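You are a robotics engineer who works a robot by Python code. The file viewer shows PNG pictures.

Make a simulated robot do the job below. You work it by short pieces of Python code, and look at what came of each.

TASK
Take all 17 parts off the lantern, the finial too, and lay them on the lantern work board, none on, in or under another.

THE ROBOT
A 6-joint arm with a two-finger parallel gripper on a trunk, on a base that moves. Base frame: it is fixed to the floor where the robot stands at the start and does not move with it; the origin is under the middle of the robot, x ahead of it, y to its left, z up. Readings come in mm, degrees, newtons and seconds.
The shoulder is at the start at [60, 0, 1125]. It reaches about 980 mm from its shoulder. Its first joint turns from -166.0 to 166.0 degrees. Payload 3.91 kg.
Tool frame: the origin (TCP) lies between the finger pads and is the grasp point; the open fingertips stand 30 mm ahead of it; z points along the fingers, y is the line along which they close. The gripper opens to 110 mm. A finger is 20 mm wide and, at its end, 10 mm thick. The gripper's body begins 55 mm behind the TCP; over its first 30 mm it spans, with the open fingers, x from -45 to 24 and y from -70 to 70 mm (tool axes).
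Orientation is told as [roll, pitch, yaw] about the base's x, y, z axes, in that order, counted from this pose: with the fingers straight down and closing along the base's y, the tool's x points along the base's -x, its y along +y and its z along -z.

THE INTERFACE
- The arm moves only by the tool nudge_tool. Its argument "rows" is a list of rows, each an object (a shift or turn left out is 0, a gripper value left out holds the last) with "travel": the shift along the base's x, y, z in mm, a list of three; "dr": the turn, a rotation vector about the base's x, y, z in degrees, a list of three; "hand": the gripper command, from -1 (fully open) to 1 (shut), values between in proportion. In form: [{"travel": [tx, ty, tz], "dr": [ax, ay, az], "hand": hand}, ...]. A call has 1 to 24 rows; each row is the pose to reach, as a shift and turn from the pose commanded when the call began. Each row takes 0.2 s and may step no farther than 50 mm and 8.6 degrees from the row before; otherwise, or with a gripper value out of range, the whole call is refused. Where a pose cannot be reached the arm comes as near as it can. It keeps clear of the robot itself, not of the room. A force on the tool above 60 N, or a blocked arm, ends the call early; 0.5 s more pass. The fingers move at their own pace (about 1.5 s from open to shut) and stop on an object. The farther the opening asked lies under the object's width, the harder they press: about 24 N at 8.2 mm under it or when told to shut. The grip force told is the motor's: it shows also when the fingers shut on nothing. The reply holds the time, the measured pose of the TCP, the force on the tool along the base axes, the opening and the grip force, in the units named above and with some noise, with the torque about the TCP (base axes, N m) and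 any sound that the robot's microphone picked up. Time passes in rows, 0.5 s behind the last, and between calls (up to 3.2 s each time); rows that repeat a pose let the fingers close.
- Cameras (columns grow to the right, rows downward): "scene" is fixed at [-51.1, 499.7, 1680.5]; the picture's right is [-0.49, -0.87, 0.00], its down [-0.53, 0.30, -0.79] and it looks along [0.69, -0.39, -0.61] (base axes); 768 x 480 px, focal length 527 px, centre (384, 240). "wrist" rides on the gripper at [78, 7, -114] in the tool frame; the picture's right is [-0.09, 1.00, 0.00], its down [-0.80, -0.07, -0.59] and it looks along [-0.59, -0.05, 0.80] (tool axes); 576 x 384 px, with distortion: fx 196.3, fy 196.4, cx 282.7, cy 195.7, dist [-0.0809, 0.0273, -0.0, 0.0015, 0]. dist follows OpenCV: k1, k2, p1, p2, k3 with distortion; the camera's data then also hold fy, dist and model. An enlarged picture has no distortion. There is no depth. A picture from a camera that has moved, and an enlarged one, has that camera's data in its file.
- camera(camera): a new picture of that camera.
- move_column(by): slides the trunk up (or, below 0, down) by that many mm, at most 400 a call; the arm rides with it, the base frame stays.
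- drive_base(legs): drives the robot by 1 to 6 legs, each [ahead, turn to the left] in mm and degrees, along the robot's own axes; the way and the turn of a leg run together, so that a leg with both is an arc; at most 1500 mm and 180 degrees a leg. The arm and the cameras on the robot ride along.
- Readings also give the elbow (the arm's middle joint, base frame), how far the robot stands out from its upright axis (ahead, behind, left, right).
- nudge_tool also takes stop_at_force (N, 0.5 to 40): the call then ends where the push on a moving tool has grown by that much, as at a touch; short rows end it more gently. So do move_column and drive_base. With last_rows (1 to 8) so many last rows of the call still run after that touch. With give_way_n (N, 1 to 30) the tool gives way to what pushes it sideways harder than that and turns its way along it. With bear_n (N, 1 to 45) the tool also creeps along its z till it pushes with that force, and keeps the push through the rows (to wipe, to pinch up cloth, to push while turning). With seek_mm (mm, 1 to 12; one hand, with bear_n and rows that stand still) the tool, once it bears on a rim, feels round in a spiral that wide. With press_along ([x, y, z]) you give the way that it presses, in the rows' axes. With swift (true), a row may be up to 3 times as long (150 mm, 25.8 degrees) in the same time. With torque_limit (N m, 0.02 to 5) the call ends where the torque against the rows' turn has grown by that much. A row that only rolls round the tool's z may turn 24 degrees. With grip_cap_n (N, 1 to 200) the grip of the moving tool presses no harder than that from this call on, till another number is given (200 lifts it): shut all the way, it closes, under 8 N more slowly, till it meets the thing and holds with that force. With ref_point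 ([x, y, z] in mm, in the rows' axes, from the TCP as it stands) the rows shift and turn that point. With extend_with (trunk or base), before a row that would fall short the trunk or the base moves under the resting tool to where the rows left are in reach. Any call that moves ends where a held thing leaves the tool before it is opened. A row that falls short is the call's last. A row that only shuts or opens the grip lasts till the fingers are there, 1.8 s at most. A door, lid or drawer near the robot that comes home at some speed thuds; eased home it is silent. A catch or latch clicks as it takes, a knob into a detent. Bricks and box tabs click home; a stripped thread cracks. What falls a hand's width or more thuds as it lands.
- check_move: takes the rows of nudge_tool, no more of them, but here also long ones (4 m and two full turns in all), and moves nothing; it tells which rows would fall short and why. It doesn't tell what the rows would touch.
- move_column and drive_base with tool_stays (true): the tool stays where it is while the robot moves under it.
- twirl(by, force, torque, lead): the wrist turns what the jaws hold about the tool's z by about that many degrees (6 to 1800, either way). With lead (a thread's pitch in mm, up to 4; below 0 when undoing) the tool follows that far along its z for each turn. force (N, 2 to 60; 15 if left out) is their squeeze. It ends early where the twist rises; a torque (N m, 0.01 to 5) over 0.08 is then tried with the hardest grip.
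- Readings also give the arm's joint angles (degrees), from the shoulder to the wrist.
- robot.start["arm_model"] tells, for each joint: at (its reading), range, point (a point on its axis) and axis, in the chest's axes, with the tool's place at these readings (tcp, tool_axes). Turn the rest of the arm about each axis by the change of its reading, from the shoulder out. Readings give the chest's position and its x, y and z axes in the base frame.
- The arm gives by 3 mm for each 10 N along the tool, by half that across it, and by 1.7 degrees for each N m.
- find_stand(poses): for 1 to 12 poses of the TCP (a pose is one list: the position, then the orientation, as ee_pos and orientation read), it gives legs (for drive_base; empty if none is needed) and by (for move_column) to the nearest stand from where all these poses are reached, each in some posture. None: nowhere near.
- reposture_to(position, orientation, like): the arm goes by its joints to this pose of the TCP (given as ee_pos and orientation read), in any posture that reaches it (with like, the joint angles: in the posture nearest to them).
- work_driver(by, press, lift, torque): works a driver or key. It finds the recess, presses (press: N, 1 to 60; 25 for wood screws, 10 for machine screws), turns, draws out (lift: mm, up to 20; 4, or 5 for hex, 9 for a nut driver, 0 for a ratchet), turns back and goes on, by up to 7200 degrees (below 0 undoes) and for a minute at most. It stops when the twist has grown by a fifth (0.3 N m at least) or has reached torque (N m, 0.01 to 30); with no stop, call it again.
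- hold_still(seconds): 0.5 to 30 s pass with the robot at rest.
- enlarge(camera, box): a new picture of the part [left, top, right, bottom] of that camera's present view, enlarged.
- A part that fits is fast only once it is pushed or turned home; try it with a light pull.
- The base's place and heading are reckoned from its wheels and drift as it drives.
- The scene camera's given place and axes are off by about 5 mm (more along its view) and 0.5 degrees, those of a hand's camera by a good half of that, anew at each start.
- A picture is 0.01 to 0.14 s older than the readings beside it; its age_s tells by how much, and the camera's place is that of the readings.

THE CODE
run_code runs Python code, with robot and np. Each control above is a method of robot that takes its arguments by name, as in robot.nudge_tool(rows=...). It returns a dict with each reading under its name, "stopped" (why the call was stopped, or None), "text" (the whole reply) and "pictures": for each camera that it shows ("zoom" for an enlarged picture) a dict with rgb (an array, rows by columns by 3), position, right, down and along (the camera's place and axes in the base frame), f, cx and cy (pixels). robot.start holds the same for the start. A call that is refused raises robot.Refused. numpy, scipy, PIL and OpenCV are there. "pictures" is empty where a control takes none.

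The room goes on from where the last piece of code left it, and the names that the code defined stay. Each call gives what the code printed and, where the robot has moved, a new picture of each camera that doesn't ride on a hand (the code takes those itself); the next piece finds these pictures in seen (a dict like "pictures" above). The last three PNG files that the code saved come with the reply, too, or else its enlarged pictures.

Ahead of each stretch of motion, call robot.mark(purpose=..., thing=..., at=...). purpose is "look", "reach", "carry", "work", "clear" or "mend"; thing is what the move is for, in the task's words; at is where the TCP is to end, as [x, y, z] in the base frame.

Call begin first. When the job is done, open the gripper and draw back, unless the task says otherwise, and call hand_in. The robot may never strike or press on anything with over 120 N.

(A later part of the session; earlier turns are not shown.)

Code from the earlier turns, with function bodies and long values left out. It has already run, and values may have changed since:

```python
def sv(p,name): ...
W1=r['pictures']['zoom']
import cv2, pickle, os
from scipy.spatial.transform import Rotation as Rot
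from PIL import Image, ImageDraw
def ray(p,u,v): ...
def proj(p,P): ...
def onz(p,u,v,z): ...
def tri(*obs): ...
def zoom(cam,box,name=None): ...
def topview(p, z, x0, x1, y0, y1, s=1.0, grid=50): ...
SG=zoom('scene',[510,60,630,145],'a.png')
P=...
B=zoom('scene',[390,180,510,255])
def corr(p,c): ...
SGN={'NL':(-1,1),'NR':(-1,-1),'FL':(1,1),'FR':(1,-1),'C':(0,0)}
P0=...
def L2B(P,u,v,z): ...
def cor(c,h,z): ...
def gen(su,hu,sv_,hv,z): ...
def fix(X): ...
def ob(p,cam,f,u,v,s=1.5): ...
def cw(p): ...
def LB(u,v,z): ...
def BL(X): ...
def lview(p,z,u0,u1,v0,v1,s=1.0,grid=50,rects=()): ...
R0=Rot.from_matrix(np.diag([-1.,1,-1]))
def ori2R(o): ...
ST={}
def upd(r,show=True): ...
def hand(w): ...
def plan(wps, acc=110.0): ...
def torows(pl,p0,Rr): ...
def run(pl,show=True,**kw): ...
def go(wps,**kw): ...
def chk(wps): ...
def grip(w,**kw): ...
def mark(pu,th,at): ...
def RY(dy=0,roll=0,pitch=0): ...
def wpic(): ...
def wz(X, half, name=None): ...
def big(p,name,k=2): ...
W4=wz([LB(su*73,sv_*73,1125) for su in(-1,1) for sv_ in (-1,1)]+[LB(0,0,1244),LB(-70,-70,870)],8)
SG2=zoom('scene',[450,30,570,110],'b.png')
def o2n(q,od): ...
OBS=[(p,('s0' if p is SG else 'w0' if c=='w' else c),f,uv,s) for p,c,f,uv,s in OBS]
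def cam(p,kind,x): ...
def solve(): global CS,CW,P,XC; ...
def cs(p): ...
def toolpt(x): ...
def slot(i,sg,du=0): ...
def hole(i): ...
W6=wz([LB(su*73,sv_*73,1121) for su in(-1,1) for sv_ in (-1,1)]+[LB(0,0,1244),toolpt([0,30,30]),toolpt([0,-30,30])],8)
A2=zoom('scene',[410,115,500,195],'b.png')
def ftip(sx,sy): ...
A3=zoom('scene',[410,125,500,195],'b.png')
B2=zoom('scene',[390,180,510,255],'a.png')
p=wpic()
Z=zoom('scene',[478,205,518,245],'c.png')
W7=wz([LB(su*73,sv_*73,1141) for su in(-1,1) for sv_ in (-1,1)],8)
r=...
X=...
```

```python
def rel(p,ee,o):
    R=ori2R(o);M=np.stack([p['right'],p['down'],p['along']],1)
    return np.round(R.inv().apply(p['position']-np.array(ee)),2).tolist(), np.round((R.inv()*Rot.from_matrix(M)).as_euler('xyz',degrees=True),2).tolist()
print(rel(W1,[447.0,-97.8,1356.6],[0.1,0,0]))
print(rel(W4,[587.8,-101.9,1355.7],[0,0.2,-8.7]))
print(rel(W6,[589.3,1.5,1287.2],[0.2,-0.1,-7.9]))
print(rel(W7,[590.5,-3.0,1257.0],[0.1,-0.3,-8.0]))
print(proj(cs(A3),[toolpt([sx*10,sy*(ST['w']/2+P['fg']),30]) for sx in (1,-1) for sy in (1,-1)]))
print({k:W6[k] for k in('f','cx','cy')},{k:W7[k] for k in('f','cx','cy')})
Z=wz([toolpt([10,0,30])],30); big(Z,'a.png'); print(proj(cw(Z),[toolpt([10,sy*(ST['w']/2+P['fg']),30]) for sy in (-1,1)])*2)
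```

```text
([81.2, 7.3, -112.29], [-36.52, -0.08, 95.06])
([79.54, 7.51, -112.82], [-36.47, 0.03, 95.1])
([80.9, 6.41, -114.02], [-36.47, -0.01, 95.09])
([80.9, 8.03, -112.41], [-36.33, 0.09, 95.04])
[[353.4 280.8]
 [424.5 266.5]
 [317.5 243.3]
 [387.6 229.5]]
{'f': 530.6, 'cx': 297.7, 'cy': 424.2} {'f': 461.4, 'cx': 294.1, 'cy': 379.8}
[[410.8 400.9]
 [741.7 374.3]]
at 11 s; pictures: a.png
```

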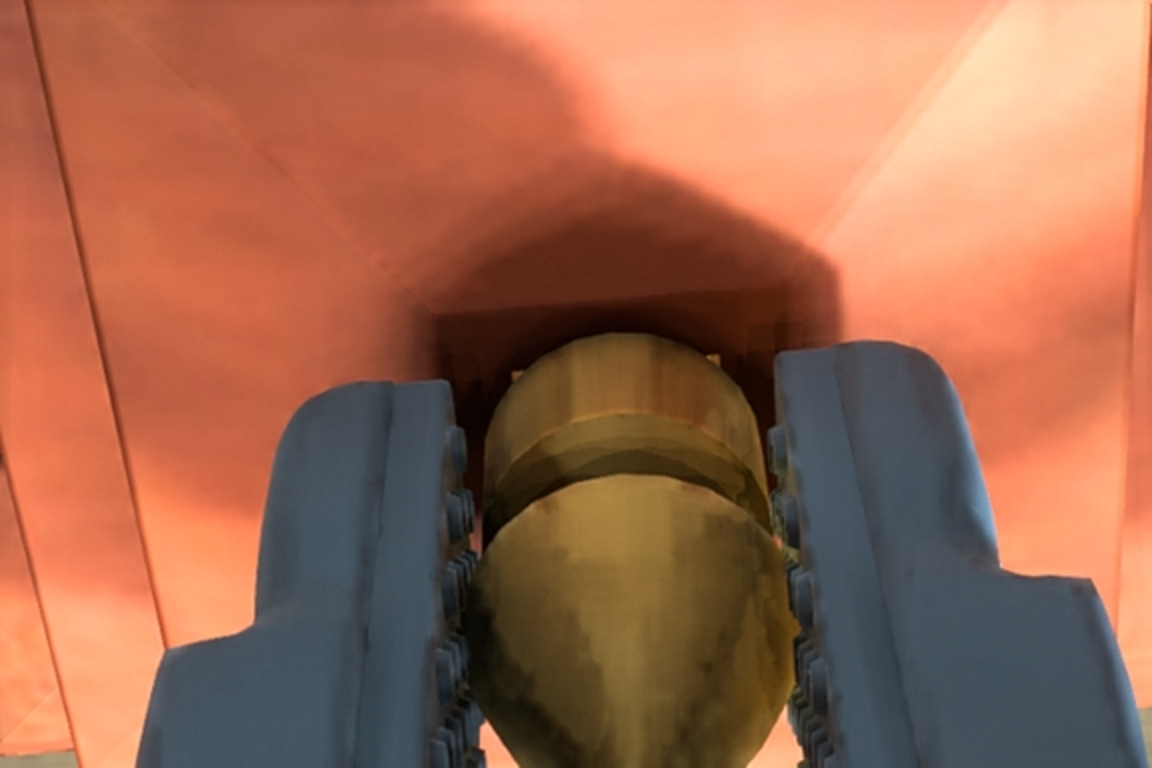

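```python
MS=[]
def addms(p,ee,o):
    R=ori2R(o);M=Rot.from_matrix(np.stack([p['right'],p['down'],p['along']],1));MS.append((R.inv().apply(p['position']-np.array(ee)),R.inv()*M))
for a in [(W1,[447.0,-97.8,1356.6],[0.1,0,0]),(W4,[587.8,-101.9,1355.7],[0,0.2,-8.7]),(W6,[589.3,1.5,1287.2],[0.2,-0.1,-7.9]),(W7,[590.5,-3.0,1257.0],[0.1,-0.3,-8.0])]: addms(*a)
MT=np.mean([m[0] for m in MS],0);MR=Rot.concatenate([m[1] for m in MS]).mean()
def toolof(p):
    R=Rot.from_matrix(np.stack([p['right'],p['down'],p['along']],1))*MR.inv();return p['position']-R.apply(MT),R
def upd(r,show=True):
    p=wpic();addms(p,r['ee_pos'],r['orientation']);ST['pic']=p
    ST['r']=r; ST['p'],ST['R']=toolof(p); ST['w']=r['grip_width']
    o=(Rot.from_euler('z',-P['yaw'],degrees=True)*ST['R']*R0.inv()).as_euler('xyz',degrees=True)
    if show: print('t',r['time'],'L',BL(ST['p']),'(d',np.array(r['ee_pos'])-ST['p'],') o',o,'F',r['wrist_force'],'T',r['ft_torque'],'w',r['grip_width'],'g',r['gripper_force'],'stop',r['stopped'], [l for l in r['text'].split('\n') if any(k in l.lower() for k in ('sound','heard','short','thud','click'))])
    return r
def ftp(pic,w,sx,sy):
    p,R=toolof(pic); return lambda P: p+R.apply([sx*10,sy*(w/2+P['fg']),30])
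# replace fingertip observations
OBS=[o for o in OBS if not (o[0] is SG or o[0] is SG2 or o[0] is A2 or (o[0] is W6 and o[4]==1.5))]
ob(SG,'s0',ftp(W1,110.2,-1,-1),474,334,3);ob(SG,'s0',ftp(W1,110.2,1,-1),528,362,3)
ob(SG2,'s',ftp(W4,110.2,-1,-1),513,364,3);ob(SG2,'s',ftp(W4,110.2,1,-1),551,388,3)
ob(W6,'w',ftp(W6,42.4,1,-1),467/2,657/2,1.5);ob(W6,'w',ftp(W6,42.4,1,1),777/2,630/2,1.5)
ob(A2,'s',ftp(W6,42.4,1,1),319,225,2.5);ob(A2,'s',ftp(W6,42.4,1,-1),458,196,2.5);ob(A2,'s',ftp(W6,42.4,-1,-1),425,166,2.5)
ob(Z,'w',ftp(Z,18.2,1,-1),449/2,379/2,3);ob(Z,'w',ftp(Z,18.2,1,1),777/2,352/2,3)
s=solve(); print(s.fun[16:].reshape(-1,2).T[:,-12:])
upd(ST['r']);MS.pop()
for nm,a,b in [('NL',(254+6,357),(954,46)),('FL',(46,79),(879,687)),('NR',(734,243),(217,129))]:
    X,e=tri((cs(B2),*a),(cw(W7),b[0]/2,b[1]/2));print(nm,BL(X),e)
```

```text
CS [7.34, -1.33, -0.95, -0.2, 0.04, -0.15] CW [-5.09, 0.84, 7.35, -0.19, 0.24, -0.02] sd [0.27, 0.27, 0.72, 0.07, 0.08, 0.08] OD [5.77, -0.25, -0.1, -0.01] rms 0.60
cx=589.4(0.4) cy=-2.3(0.3) yaw=-7.7(0.1) r1=72.7(0.2) r1t=1121.1(0.7) r1b=1109.6(0.8) r2=52.1(0.1) r2t=1158.2(0.7) r2b=1154.5(0.7) r3=34.5(0.1) r3t=1190.6(0.6) r3b=1187.2(0.7) tip=1240.2(0.7) pl=60.8(0.2) plt=1029.5(0.9) plb=1014.6(1.0) po=53.9(0.2) pi=39.0(0.3) ba=68.8(0.3) bat=874.5(1.5) bab=859.3(1.9) bo=42.8(0.5) ku=114.5(1.0) kp=39.7(0.3) kv=395.1(1.2) kl=44.4(0.3) kz=875.4(1.9) su=45.7(0.8) sv=296.3(1.0) sp=44.5(0.3) sz=868.5(1.8) kyaw=-0.1(0.2) fg=0.8(0.2)
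[[-0.1 -0.7 -0.3 -0.4  0.1 -0.7 -0.2 -0.9 -0.3 -0.6 -0.5 -0.4]
 [ 0.7 -0.   0.   0.1  0.7 -0.8 -0.2 -0.8  0.1 -0.5  0.   0.1]]
t 10.9 L [   0.7    0.4 1256.4] (d [ 0.3 -1.   0.6] ) o [ 0.2 -0.2 -0.3] F [0.0, -0.1, -4.1] T [0.0, -0.02, -0.02] w 18.2 g 24.4 stop None []
NL [ -73.3   72.8 1141.8] [0.9, 0.9]
FL [  71.1   72.8 1142. ] [0.7, 0.7]
NR [ -73.2  -71.9 1140. ] [1.1, 1.1]
at 11 s; pictures: none, as the robot has not moved
```

```python
mark('mend','roof stack back on the posts',LB(1.6,0,1236))
go([dict(p=LB(1.6,0.0,1250),v=25),dict(p=LB(1.6,0.0,1235.5),v=20)],stop_at_force=5)
B3=zoom('scene',[390,180,510,255],'a.png')
Image.fromarray(np.abs(B3['rgb'].astype(int)-B['rgb']).clip(0,255).astype(np.uint8)*2).save('b.png')
```

```text
5 rows
t 12.7 L [   0.9   -0.4 1236.3] (d [-1.6  0.7  0. ] ) o [ 0.1 -0.2 -0.3] F [-0.1, -0.1, -1.8] T [-0.04, 0.01, 0.01] w 18.2 g 23.8 stop stopped in row 5: the force on the tool changed by as much as was asked; the commanded pose now lies on the row's line, as far along as the tool got []
at 13 s; pictures: scene, a.png, b.png
```

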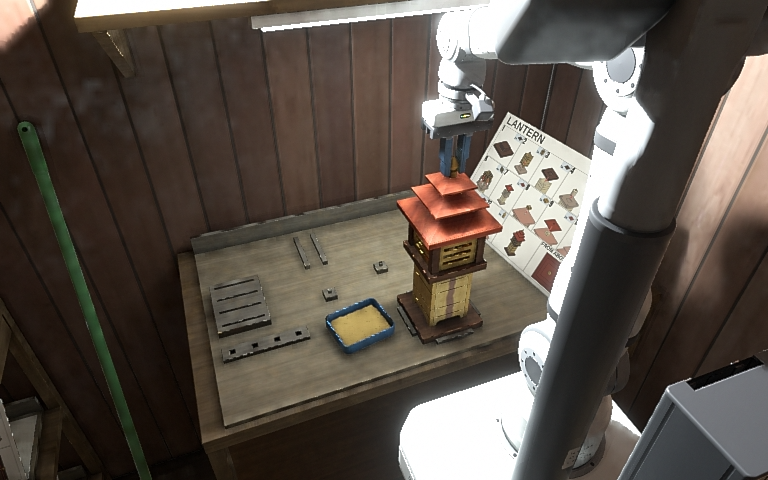

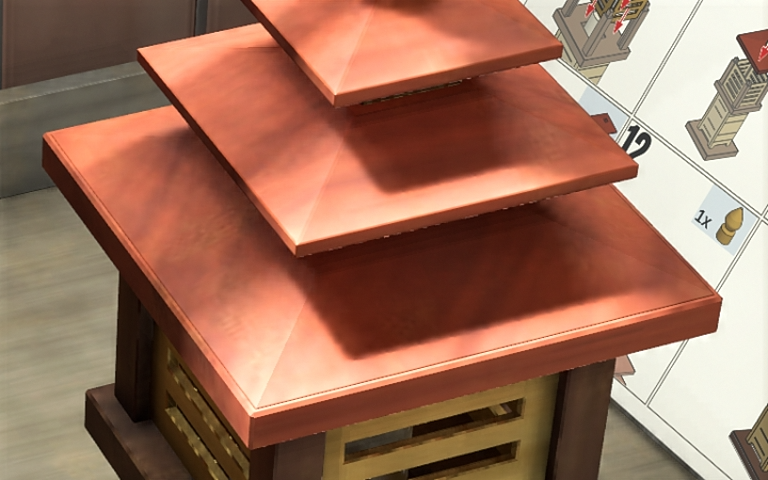

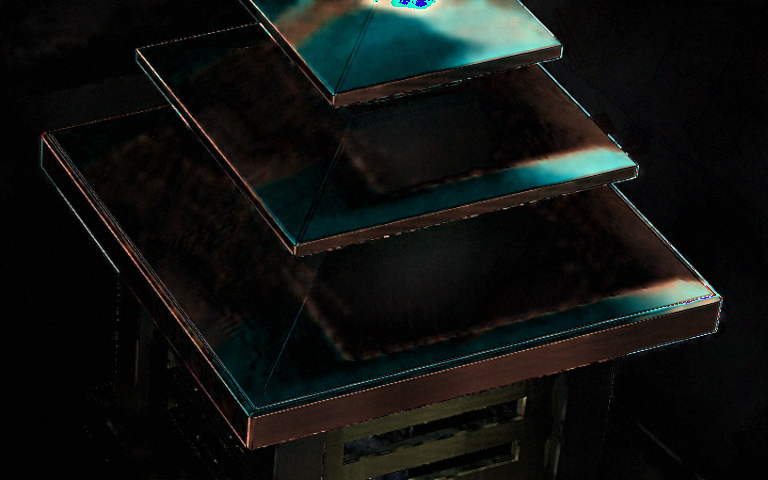

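```python
mark('work','finial',ST['p']+[0,0,2])
N=6
rows=[{'travel':[0,0,2.0*(i+1)/N],'dr':[0,0,60*(i+1)/N],'hand':1} for i in range(N)]
r=upd(robot.nudge_tool(rows=rows,torque_limit=0.2)); print(r['text'])
B4=zoom('scene',[390,180,510,255],'a.png'); A4=zoom('scene',[420,150,484,190],'b.png')
Z2=wz([toolpt([10,0,30])],30); big(Z2,'c.png')
```

```text
t 13.6 L [   0.6    0.9 1236.2] (d [-2.  -0.2  0.5] ) o [ 0.1 -0.2 13.5] F [0.9, 0.0, -3.2] T [-0.01, 0.04, 0.01] w 18.4 g 24.4 stop stopped in row 3: the torque grew by the amount asked; the commanded pose is now the measured one []
time: 13.6
ee_pos: [588.2, -1.7, 1236.7]
orientation: [0.0, -0.3, 6.0]
wrist_force: [0.9, 0.0, -3.2]
ft_torque: [-0.01, 0.04, 0.01]
grip_width: 18.4
gripper_force: 24.4
joint angles: [-0.1, -4.1, 0.0, 113.1, 0.1, 70.8, -14.4]
elbow: [232.9, 52.4, 1525.7]
joints allow a turn about the tool's z of: [180.0, -150.0]
trunk travel left (down, up): [-550.0, 60.0]
robot x, y, heading: [160.8, 61.6, -8.7]
stands out: [480.0, 260.0, 263.0, 263.0]
chest position: [163.4, 62.6, 1123.9]
chest axes: [[0.9886, -0.1506, -0.0002], [0.1506, 0.9886, 0.0], [0.0002, 0.0, 1.0]]
stopped in row 3: the torque grew by the amount asked; the commanded pose is now the measured one
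at 14 s; pictures: scene, a.png, b.png, c.png
```

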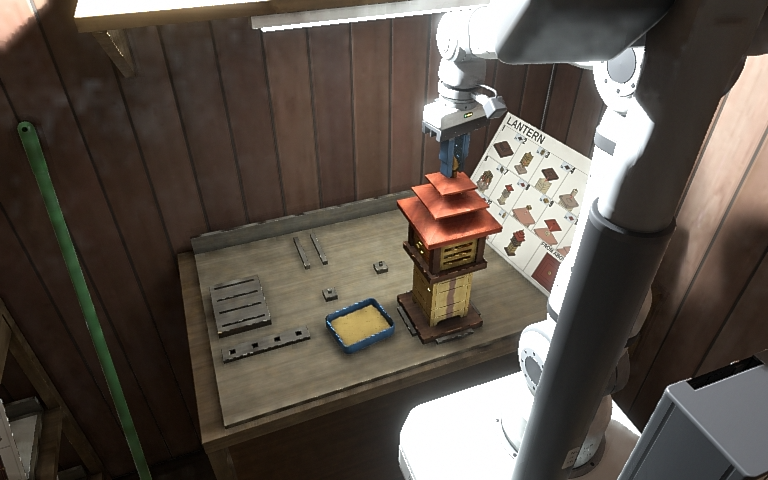

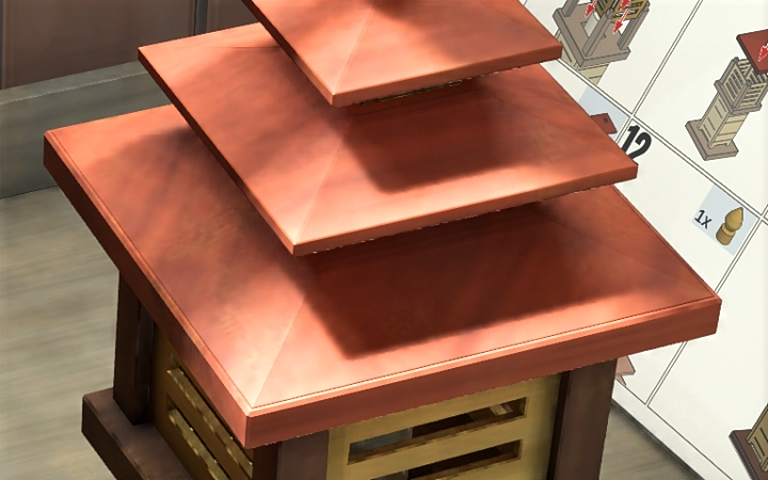

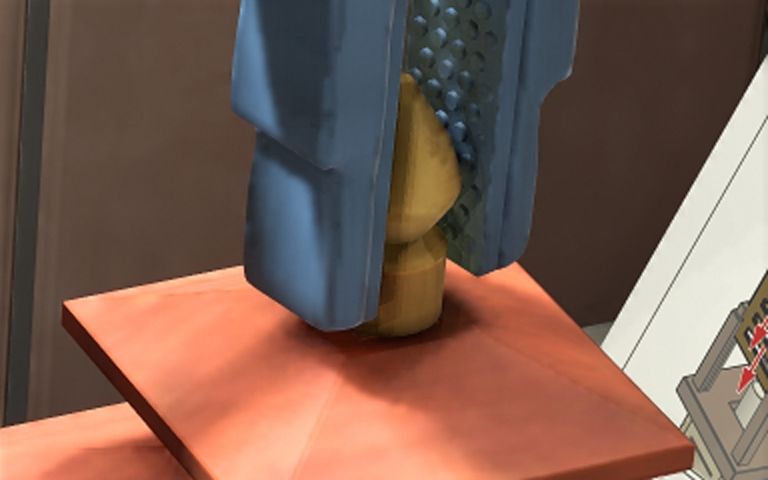

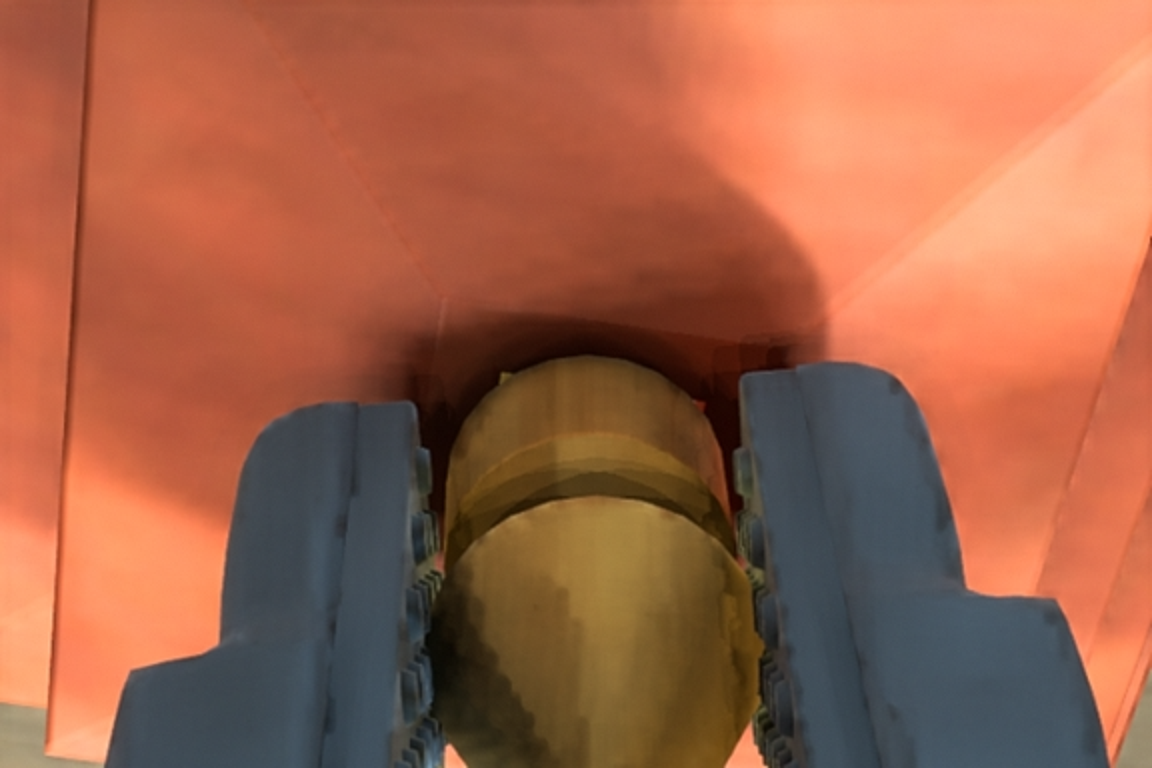

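```python
def unwrap(pic,r,z0,z1,a0=-80,a1=80,s=20):
    p,R=toolof(pic);c=cw(pic)
    an=np.radians(np.arange(a0,a1,0.25));zs=np.arange(z0,z1,1/s)
    Aa,Zz=np.meshgrid(an,zs)
    X=np.stack([r*np.cos(Aa.ravel())+0.5,r*np.sin(Aa.ravel()),Zz.ravel()],1)
    uv=proj(c,p+R.apply(X)).reshape(*Aa.shape,2).astype(np.float32)
    return cv2.remap(pic['rgb'],uv[...,0],uv[...,1],cv2.INTER_CUBIC)
def enh(a):
    g=cv2.cvtColor(a,cv2.COLOR_RGB2GRAY).astype(float)+3;g=g/cv2.GaussianBlur(g,(0,0),25);return np.clip(128+(g-1)*600,0,255).astype(np.uint8)
Z2b=Z2
Image.fromarray(np.vstack([enh(unwrap(Z,8.9,18,38)),enh(unwrap(Z2,8.9,18,38))])).save('a.png')
a=cv2.resize(Z['rgb'][150:384,200:420],None,fx=3,fy=3,interpolation=cv2.INTER_CUBIC);b=cv2.resize(np.roll(Z2['rgb'],(-11,17),(0,1))[150:384,200:420],None,fx=3,fy=3,interpolation=cv2.INTER_CUBIC)
Image.fromarray(np.hstack([enh(a),enh(b)])).save('b.png')
zoom('scene',[380,225,510,350],'c.png');
```

```text
at 14 s; pictures: a.png, b.png, c.png
```

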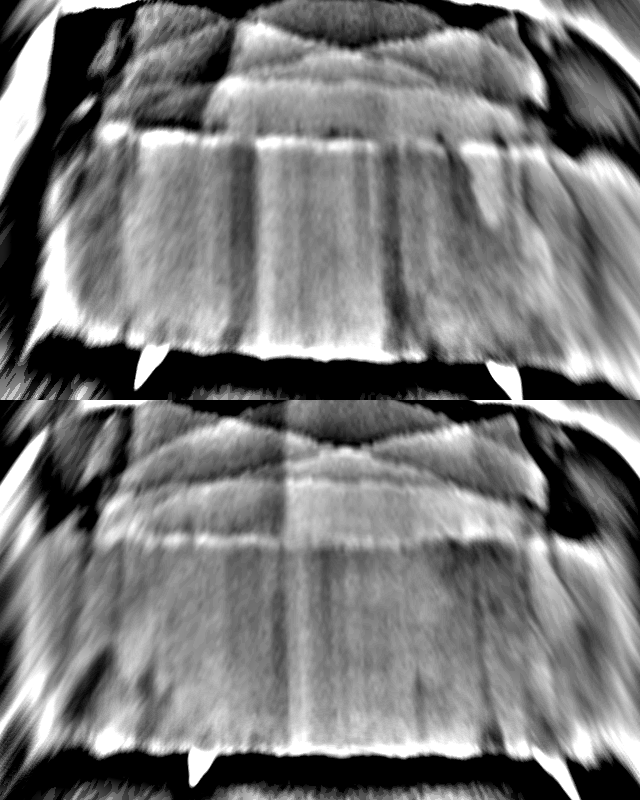

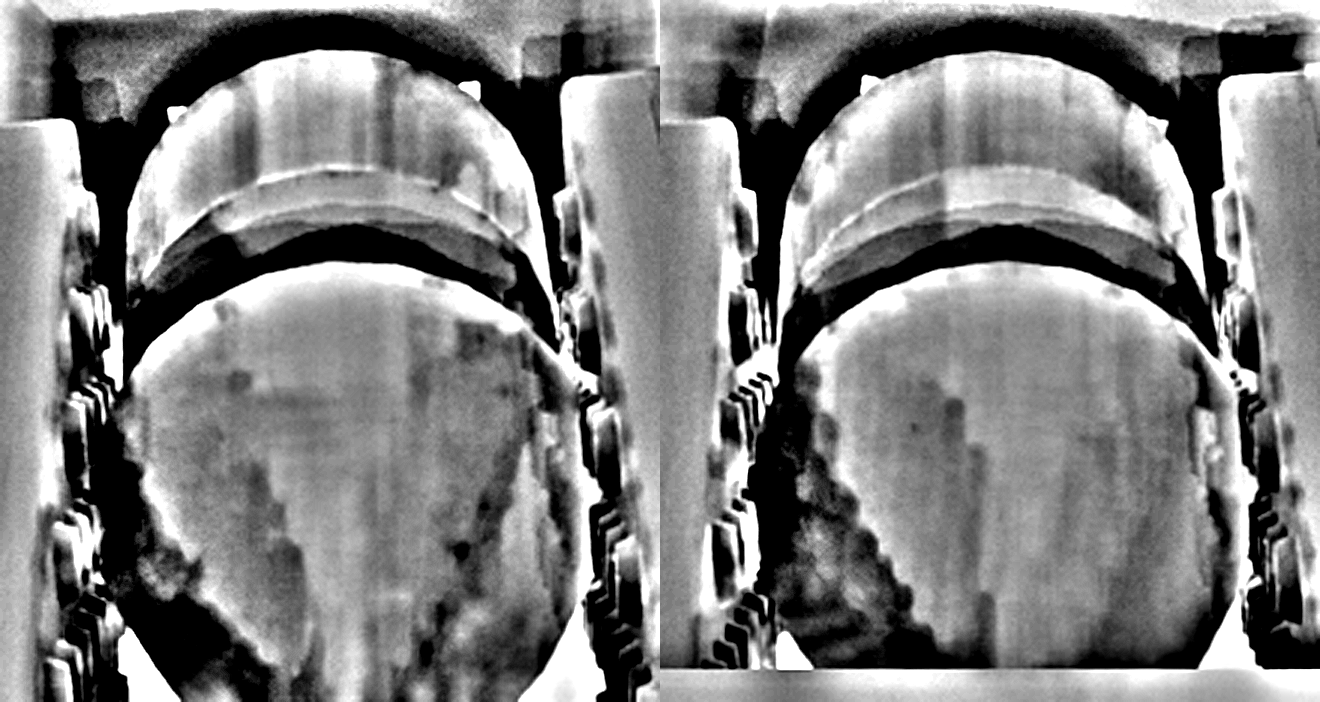

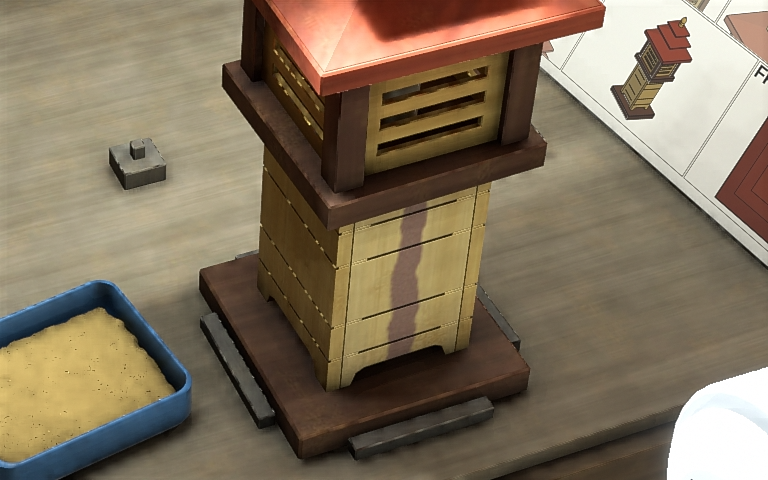

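```python
mark('work','finial',ST['p']+[0,0,1])
N=8
rows=[{'travel':[0,0,1.0*(i+1)/N],'dr':[0,0,36*(i+1)/N],'hand':1} for i in range(N)]
r=upd(robot.nudge_tool(rows=rows,torque_limit=0.4)); print(r['text'])
B5=zoom('scene',[390,180,510,255],'a.png'); A5=zoom('scene',[420,150,484,190],'b.png')
Z3=wz([toolpt([10,0,30])],30); big(Z3,'c.png')
```

```text
t 16.0 L [   1.1    2.3 1236.8] (d [-2.6 -1.3 -0.1] ) o [ 0.1 -0.2 49.4] F [-0.4, 0.2, -4.3] T [0.01, 0.04, 0.02] w 18.4 g 24.1 stop None []
time: 16.0
ee_pos: [588.2, -1.5, 1236.7]
orientation: [0.0, -0.3, 41.6]
wrist_force: [-0.4, 0.2, -4.3]
ft_torque: [0.01, 0.04, 0.02]
grip_width: 18.4
gripper_force: 24.1
joint angles: [0.0, -4.1, 0.0, 113.1, 0.2, 71.0, -50.4]
elbow: [229.4, 52.3, 1528.2]
joints allow a turn about the tool's z of: [220.0, -120.0]
trunk travel left (down, up): [-550.0, 60.0]
robot x, y, heading: [160.8, 61.6, -8.7]
stands out: [490.0, 260.0, 263.0, 263.0]
chest position: [163.5, 62.6, 1123.9]
chest axes: [[0.9886, -0.1506, -0.0002], [0.1506, 0.9886, 0.0], [0.0002, 0.0, 1.0]]
at 16 s; pictures: scene, a.png, b.png, c.png
```

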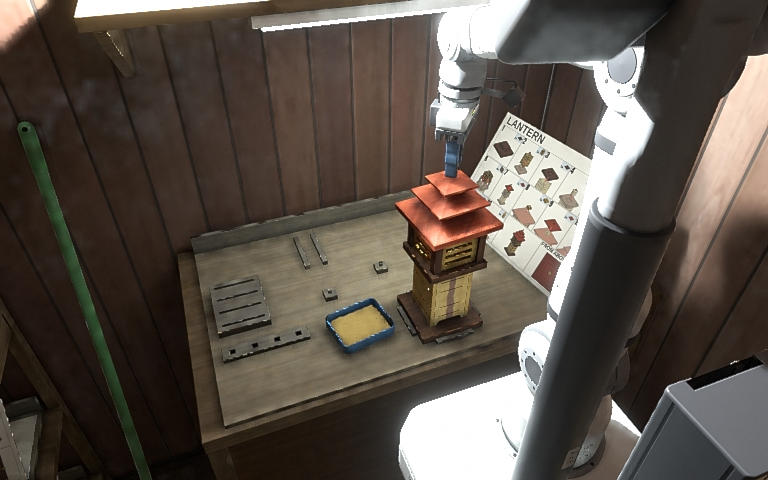

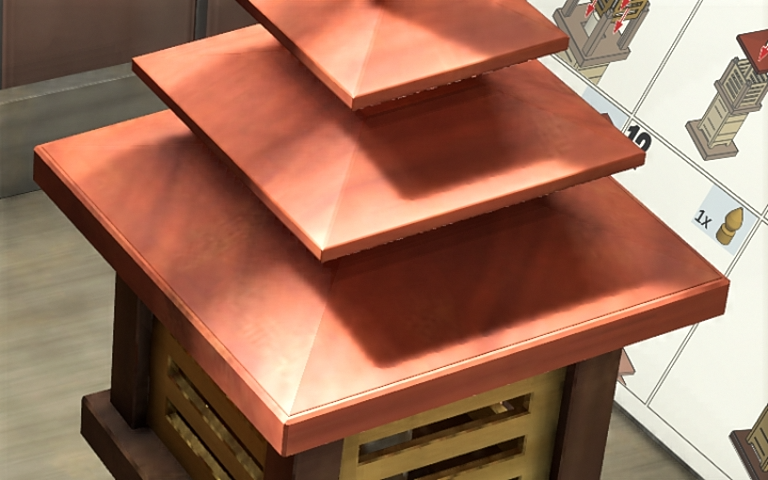

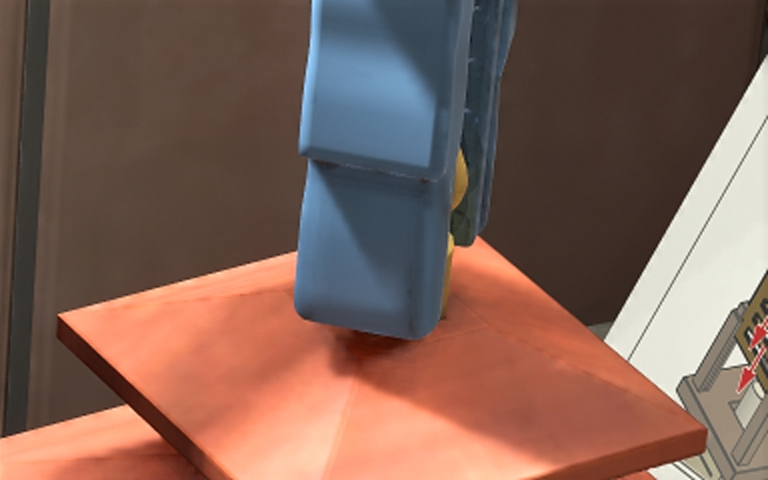

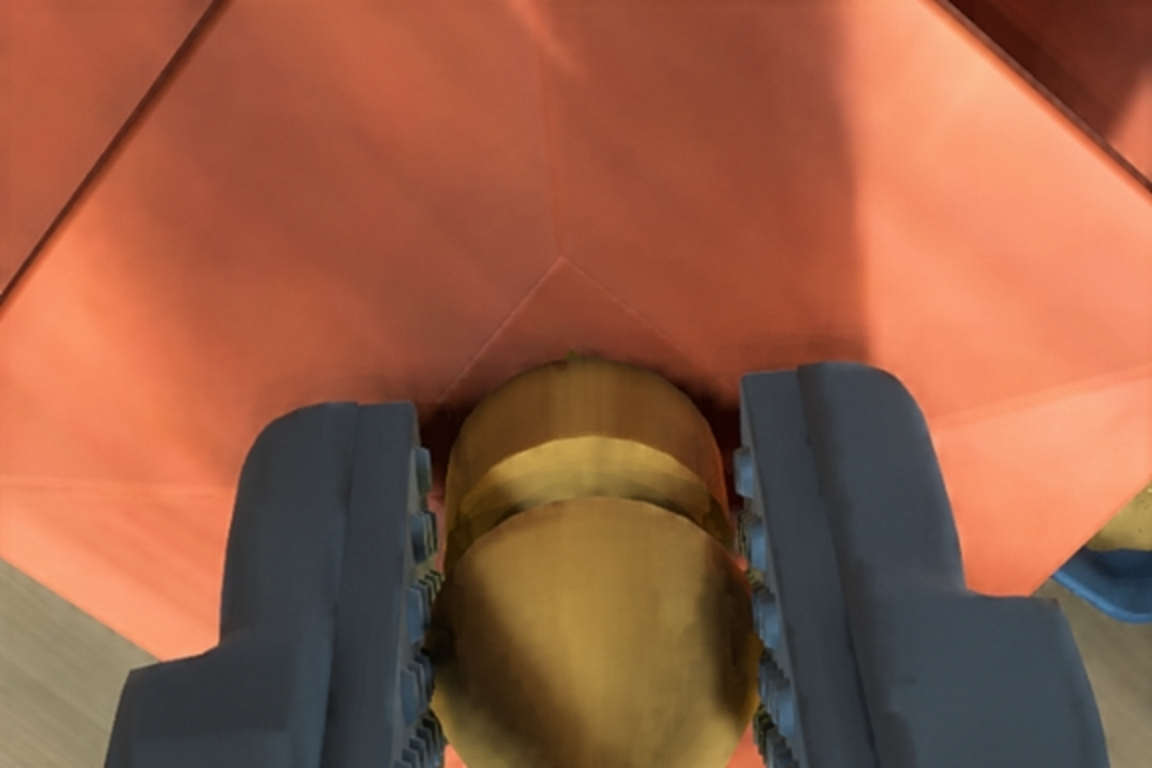

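```python
mark('work','finial',ST['p'])
ang=[8,22,40,58,76,94,107,113]
rows=[{'travel':[0,0,0.0],'dr':[0,0,a],'hand':1} for a in ang]+[{'dr':[0,0,113],'hand':1}]*2
r=upd(robot.nudge_tool(rows=rows,torque_limit=0.3)); print(r['text'])
B6=zoom('scene',[390,180,510,255],'a.png'); A6=zoom('scene',[420,150,484,190],'b.png')
Z4=wz([toolpt([10,0,30])],30); big(Z4,'c.png')
```

```text
t 19.3 L [  -3.7    3.1 1238.6] (d [ 2.9 -2.  -0.3] ) o [  0.1  -0.2 162.2] F [-0.7, -0.8, -4.0] T [-0.01, 0.01, 0.03] w 18.4 g 23.9 stop None []
time: 19.3
ee_pos: [589.1, -0.8, 1238.3]
orientation: [0.1, -0.3, 154.5]
wrist_force: [-0.7, -0.8, -4.0]
mean force: [-0.1, -0.38, -3.79]
ft_torque: [-0.01, 0.01, 0.03]
grip_width: 18.4
gripper_force: 23.9
joint angles: [-0.3, -3.9, 0.0, 112.6, 0.0, 71.5, -162.9]
elbow: [232.9, 49.9, 1526.9]
joints allow a turn about the tool's z of: [330.0, -10.0]
trunk travel left (down, up): [-550.0, 60.0]
robot x, y, heading: [160.8, 61.6, -8.7]
stands out: [532.0, 260.0, 263.0, 263.0]
chest position: [163.5, 62.6, 1123.9]
chest axes: [[0.9886, -0.1505, -0.0003], [0.1505, 0.9886, 0.0], [0.0003, 0.0, 1.0]]
at 19 s; pictures: scene, a.png, b.png, c.png
```

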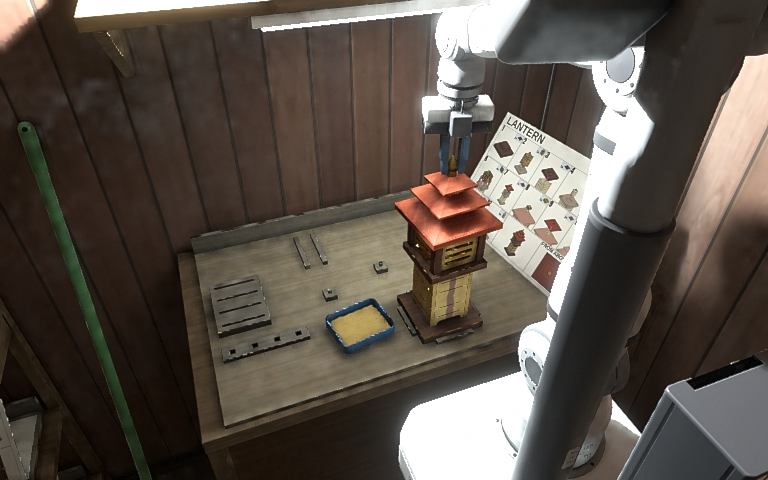

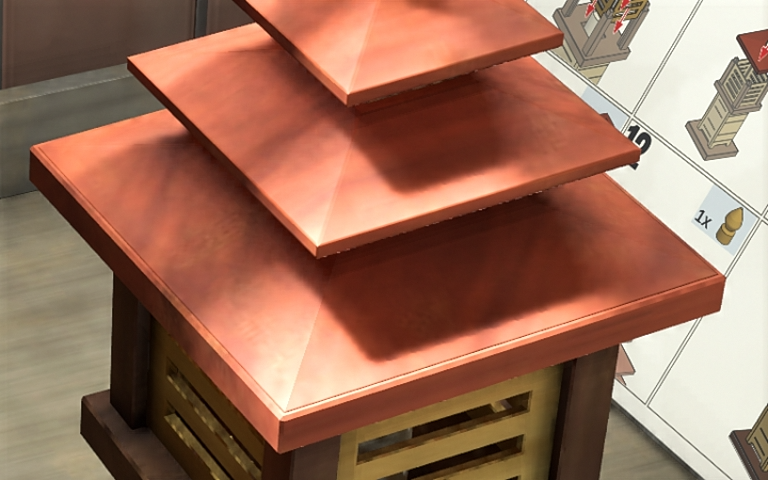

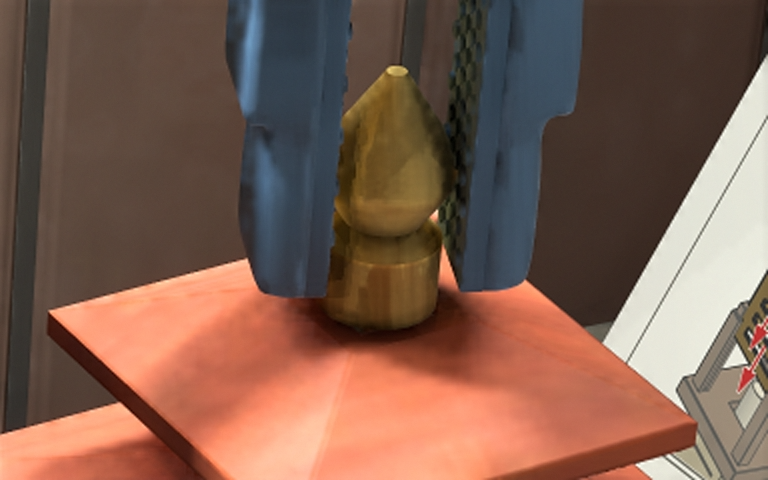

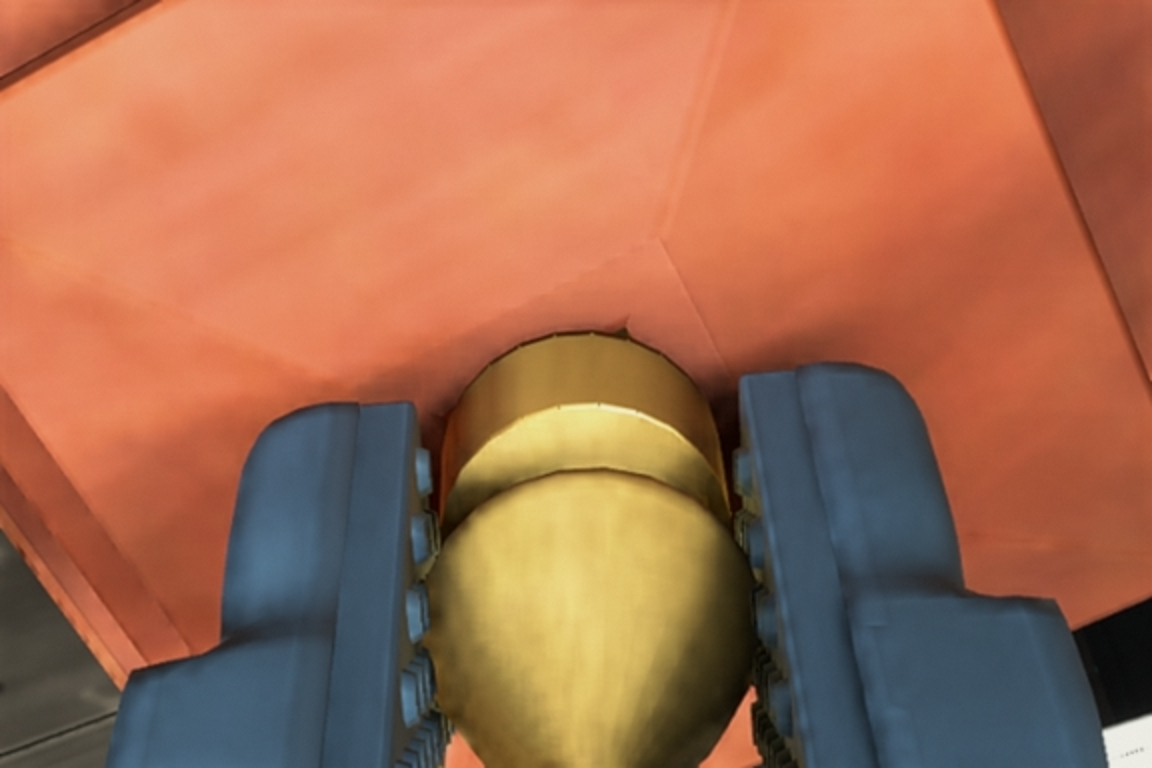

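```python
p=wpic(); big(p,'a.png')
W8=wz([LB(100,330,875),LB(255,455,875),LB(30,270,868),LB(30,455,868),LB(255,330,875)],8); big(W8,'b.png')
for i in range(4): print(proj(cw(W8),[slot(i,1)(P),slot(i,-1)(P),hole(i)(P)]).ravel()*2)
W9=wz([LB(su*73,sv_*73,1121) for su in(-1,1) for sv_ in (-1,1)],12); big(W9,'c.png')
```

```text
[550.7 554.6 695.5 473.  918.3 568.3]
[464.9 467.  613.3 376.8 844.3 605.3]
[370.  370.  521.9 269.8 773.3 640.8]
[264.4 262.1 419.6 150.1 705.2 674.9]
at 19 s; pictures: a.png, b.png, c.png
```

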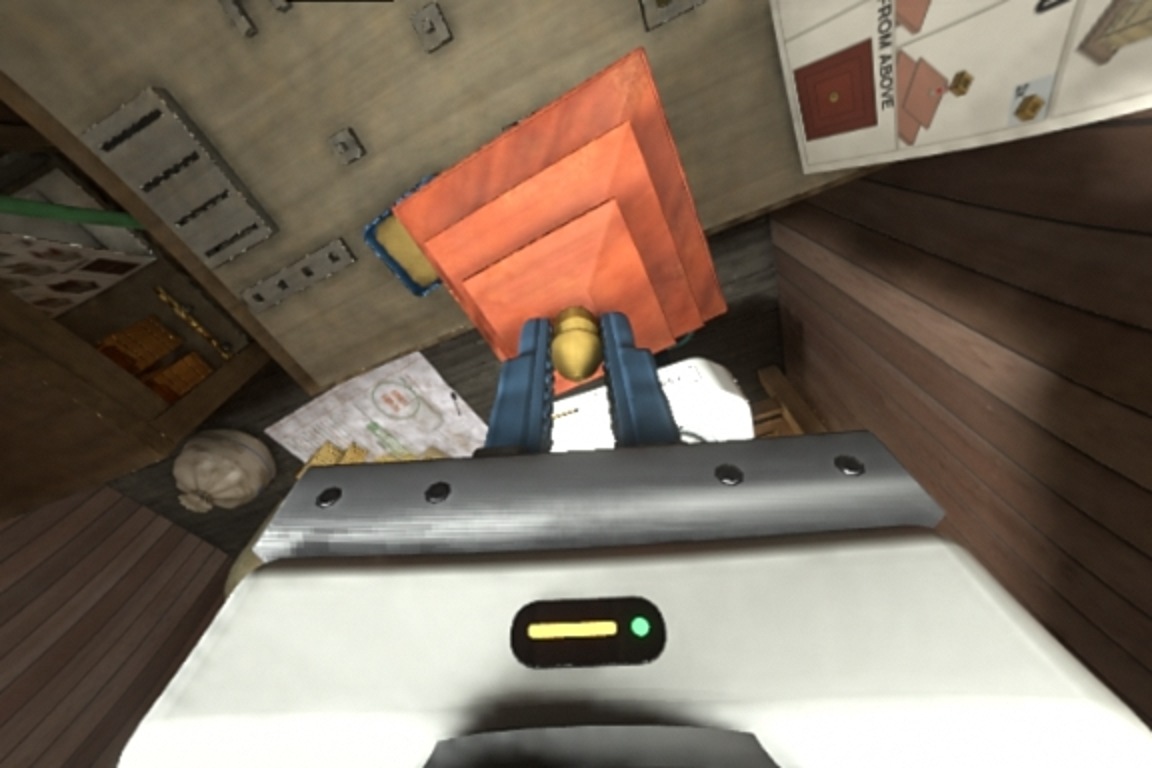

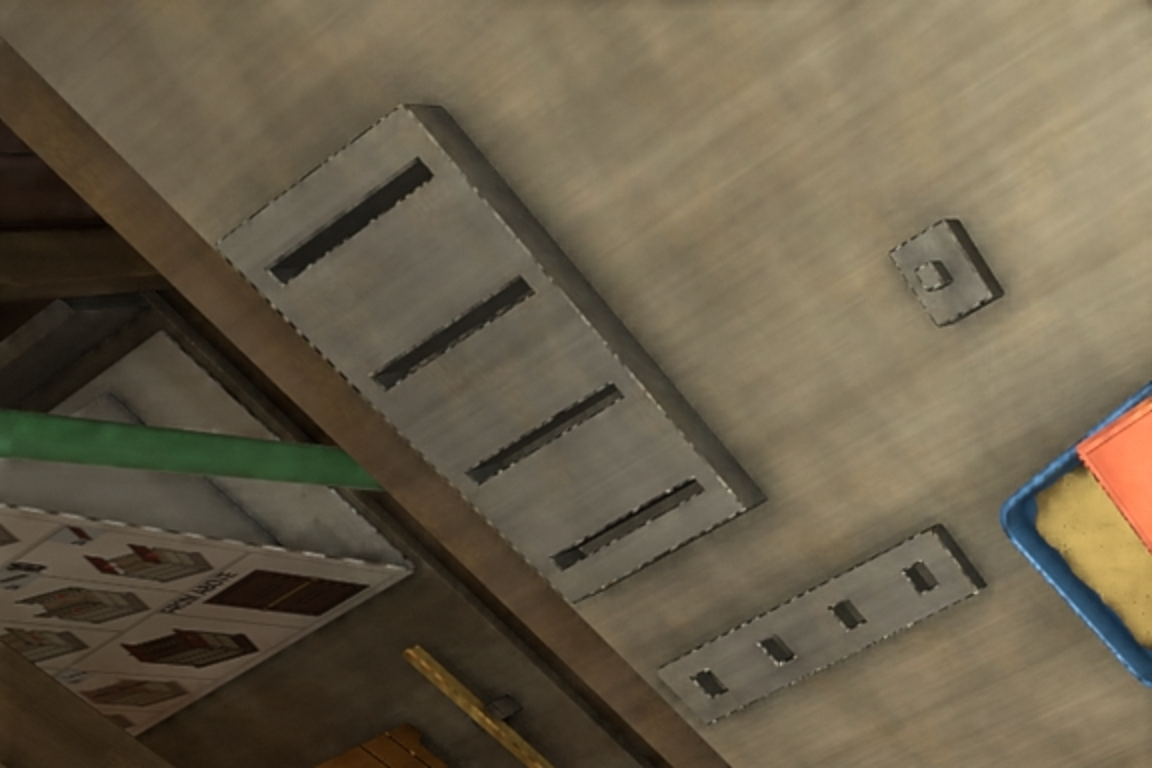

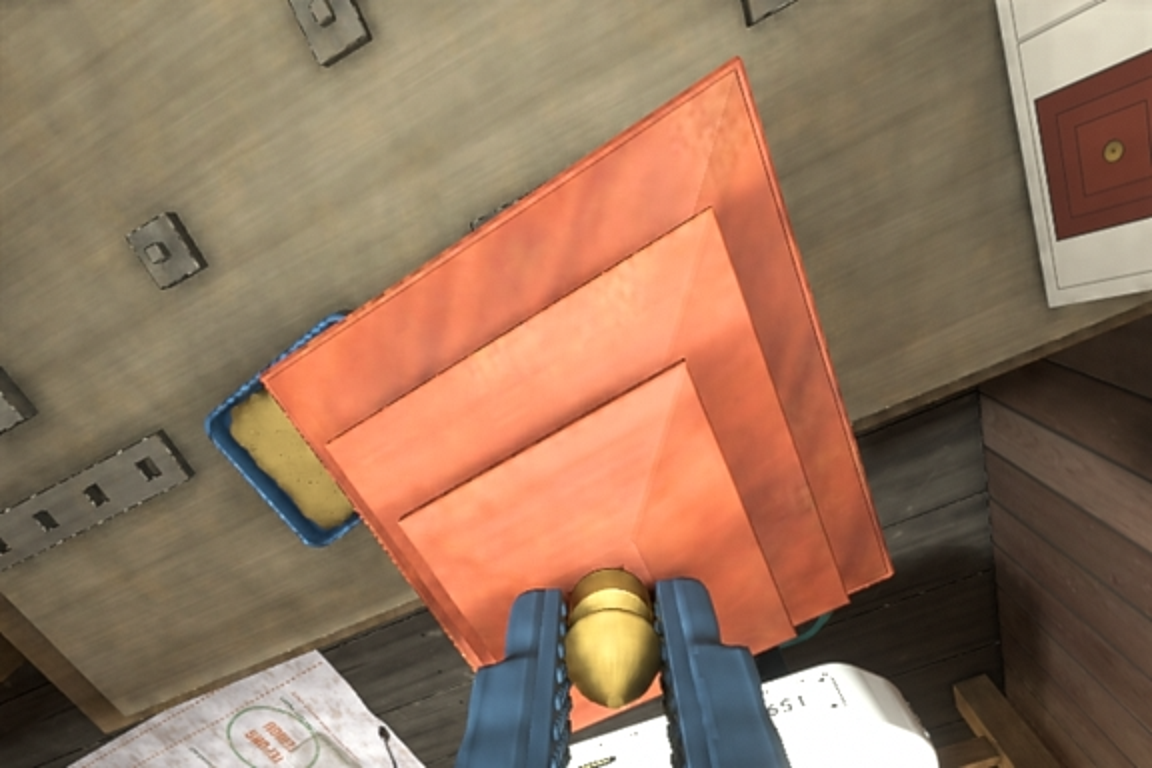

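```python
P0.update(mx=0.,my=0.,mz=0.,tx=0,ty=0,tz=0,tyaw=6)
def ftp(pic,w,sx,sy):
    p,R=toolof(pic); return lambda P: p+R.apply([sx*10+P['mx'],sy*(w/2+P['fg'])+P['my'],30+P['mz']])
OBS=OBS[:-11]
ob(SG,'s0',ftp(W1,110.2,-1,-1),474,334,3);ob(SG,'s0',ftp(W1,110.2,1,-1),528,362,3)
ob(SG2,'s',ftp(W4,110.2,-1,-1),513,364,3);ob(SG2,'s',ftp(W4,110.2,1,-1),551,388,3)
ob(W6,'w',ftp(W6,42.4,1,-1),467/2,657/2,1.5);ob(W6,'w',ftp(W6,42.4,1,1),777/2,630/2,1.5)
ob(A2,'s',ftp(W6,42.4,1,1),319,225,2.5);ob(A2,'s',ftp(W6,42.4,1,-1),458,196,2.5);ob(A2,'s',ftp(W6,42.4,-1,-1),425,166,2.5)
ob(Z,'w',ftp(Z,18.2,1,-1),449/2,379/2,3);ob(Z,'w',ftp(Z,18.2,1,1),777/2,352/2,3)
ob(A6,'s',ftp(W8,18.4,-1,-1),326,298,4);ob(A6,'s',ftp(W8,18.4,-1,1),460,292,4)
for i,(a,b) in enumerate([((556,563),(700,485)),((472,477),(618,390)),((379,382),(528,285)),((276,276),(426,167))]): ob(W8,'w',slot(i,1),a[0]/2,a[1]/2,1.2);ob(W8,'w',slot(i,-1),b[0]/2,b[1]/2,1.2)
for i,a in enumerate([(920,577),(847,614),(777,649),(708,682)]): ob(W8,'w',hole(i),a[0]/2,a[1]/2,1.2)
def cor2(c,h,z):
    def f(P):
        a=np.radians(P['tyaw']);u,v=SGN[c][0]*P[h],SGN[c][1]*P[h]
        return L2B(P,u*np.cos(a)-v*np.sin(a)+P['tx'],u*np.sin(a)+v*np.cos(a)+P['ty'],P[z]+P['tz'])
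    return f
for c,h,z,u,v in [('FR','r1','r1t',740,57),('FL','r1','r1t',262,379),('NR','r1','r1t',893,575),('FR','r2','r2t',712,207),('FL','r2','r2t',327,444),('NR','r2','r2t',850,601)]: ob(W9,'w',cor2(c,h,z),u/2,v/2,1.5)
for c,h,z,u,v in [('FL','r1','r1t',30,149),('NL','r1','r1t',280,420),('NR','r1','r1t',725,278),('FL','r2','r2t',128,56),('NL','r2','r2t',317,246),('NR','r2','r2t',640,149)]: ob(B6,'s',cor2(c,h,z),u,v,2)
s=solve(); print(s.fun[16:].reshape(-1,2).T[:,-40:])
print('tip now',BL(tri((cs(A6),397,71),(cw(W9),614/2,706/2))[0]))
print('roof3',BL(tri((cs(A6),48,312),(cw(W9),399/2,521/2))[0]),BL(tri((cs(A6),696,424),(cw(W9),796/2,636/2))[0]))
print([np.round(m[0],1).tolist() for m in MS])
```

```text
CS [7.65, -2.59, -5.86, -0.19, 0.03, -0.17] CW [-3.87, 0.96, 2.72, -0.22, 0.21, -0.06] sd [0.27, 1.37, 1.82, 0.05, 0.06, 0.08] OD [5.91, -0.13, -0.07, -0.09] rms 0.55
cx=587.3(0.2) cy=-0.9(0.2) yaw=-7.6(0.1) r1=72.7(0.2) r1t=1124.7(2.3) r1b=1113.3(2.4) r2=52.2(0.1) r2t=1162.1(2.3) r2b=1158.3(2.3) r3=34.5(0.1) r3t=1194.3(2.3) r3b=1191.0(2.3) tip=1244.0(2.3) pl=60.8(0.2) plt=1033.2(2.4) plb=1018.4(2.5) po=54.0(0.2) pi=39.0(0.3) ba=68.8(0.3) bat=878.2(2.7) bab=863.0(2.9) bo=42.8(0.5) ku=115.1(0.8) kp=39.7(0.2) kv=395.2(1.0) kl=44.3(0.2) kz=878.3(2.7) su=46.3(0.6) sv=296.4(0.9) sp=44.6(0.3) sz=871.4(2.7) kyaw=-0.1(0.2) fg=0.7(0.2) mx=2.8(0.3) my=1.4(0.2) mz=-4.4(2.3) tx=2.1(0.5) ty=-0.5(0.4) tz=-0.6(0.5) tyaw=4.9(0.2)
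[[ 0.7  0.1 -0.3 -0.6 -0.1 -0.3  0.2 -0.4 -0.  -0.7 -0.3 -0.6 -0.1 -0.3 -0.4  0.1  0.2 -0.1 -0.1  0.2 -0.4  0.1 -0.8  0.6  0.3  0.1 -0.1  0.4  0.1 -0.6 -0.
   0.3 -0.2 -0.6  0.2  0.9 -0.1  0.1 -0.  -0.6]
 [ 1.  -0.2  0.8 -0.1 -0.1 -0.2  0.4 -1.  -0.3 -1.2 -0.3 -0.8 -0.2 -0.   0.1  0.4  0.5 -0.4  0.4 -0.3  0.2 -0.3  0.2 -0.2  0.2  0.1  0.1  0.4 -0.2 -0.9 -0.5
   0.6  0.5  0.3 -0.9  0.2 -0.3  0.8  0.3  0.1]]
tip now [   1.8   -0.4 1243.7]
roof3 [  33.8   36.7 1193.9] [ -29.4  -37.9 1194. ]
[[81.2, 7.3, -112.3], [79.5, 7.5, -112.8], [80.9, 6.4, -114.0], [80.9, 8.0, -112.4], [78.8, 6.6, -113.0], [78.5, 7.4, -112.5], [77.7, 6.3, -113.1], [76.9, 6.6, -113.3]]
at 19 s; pictures: none, as the robot has not moved
```

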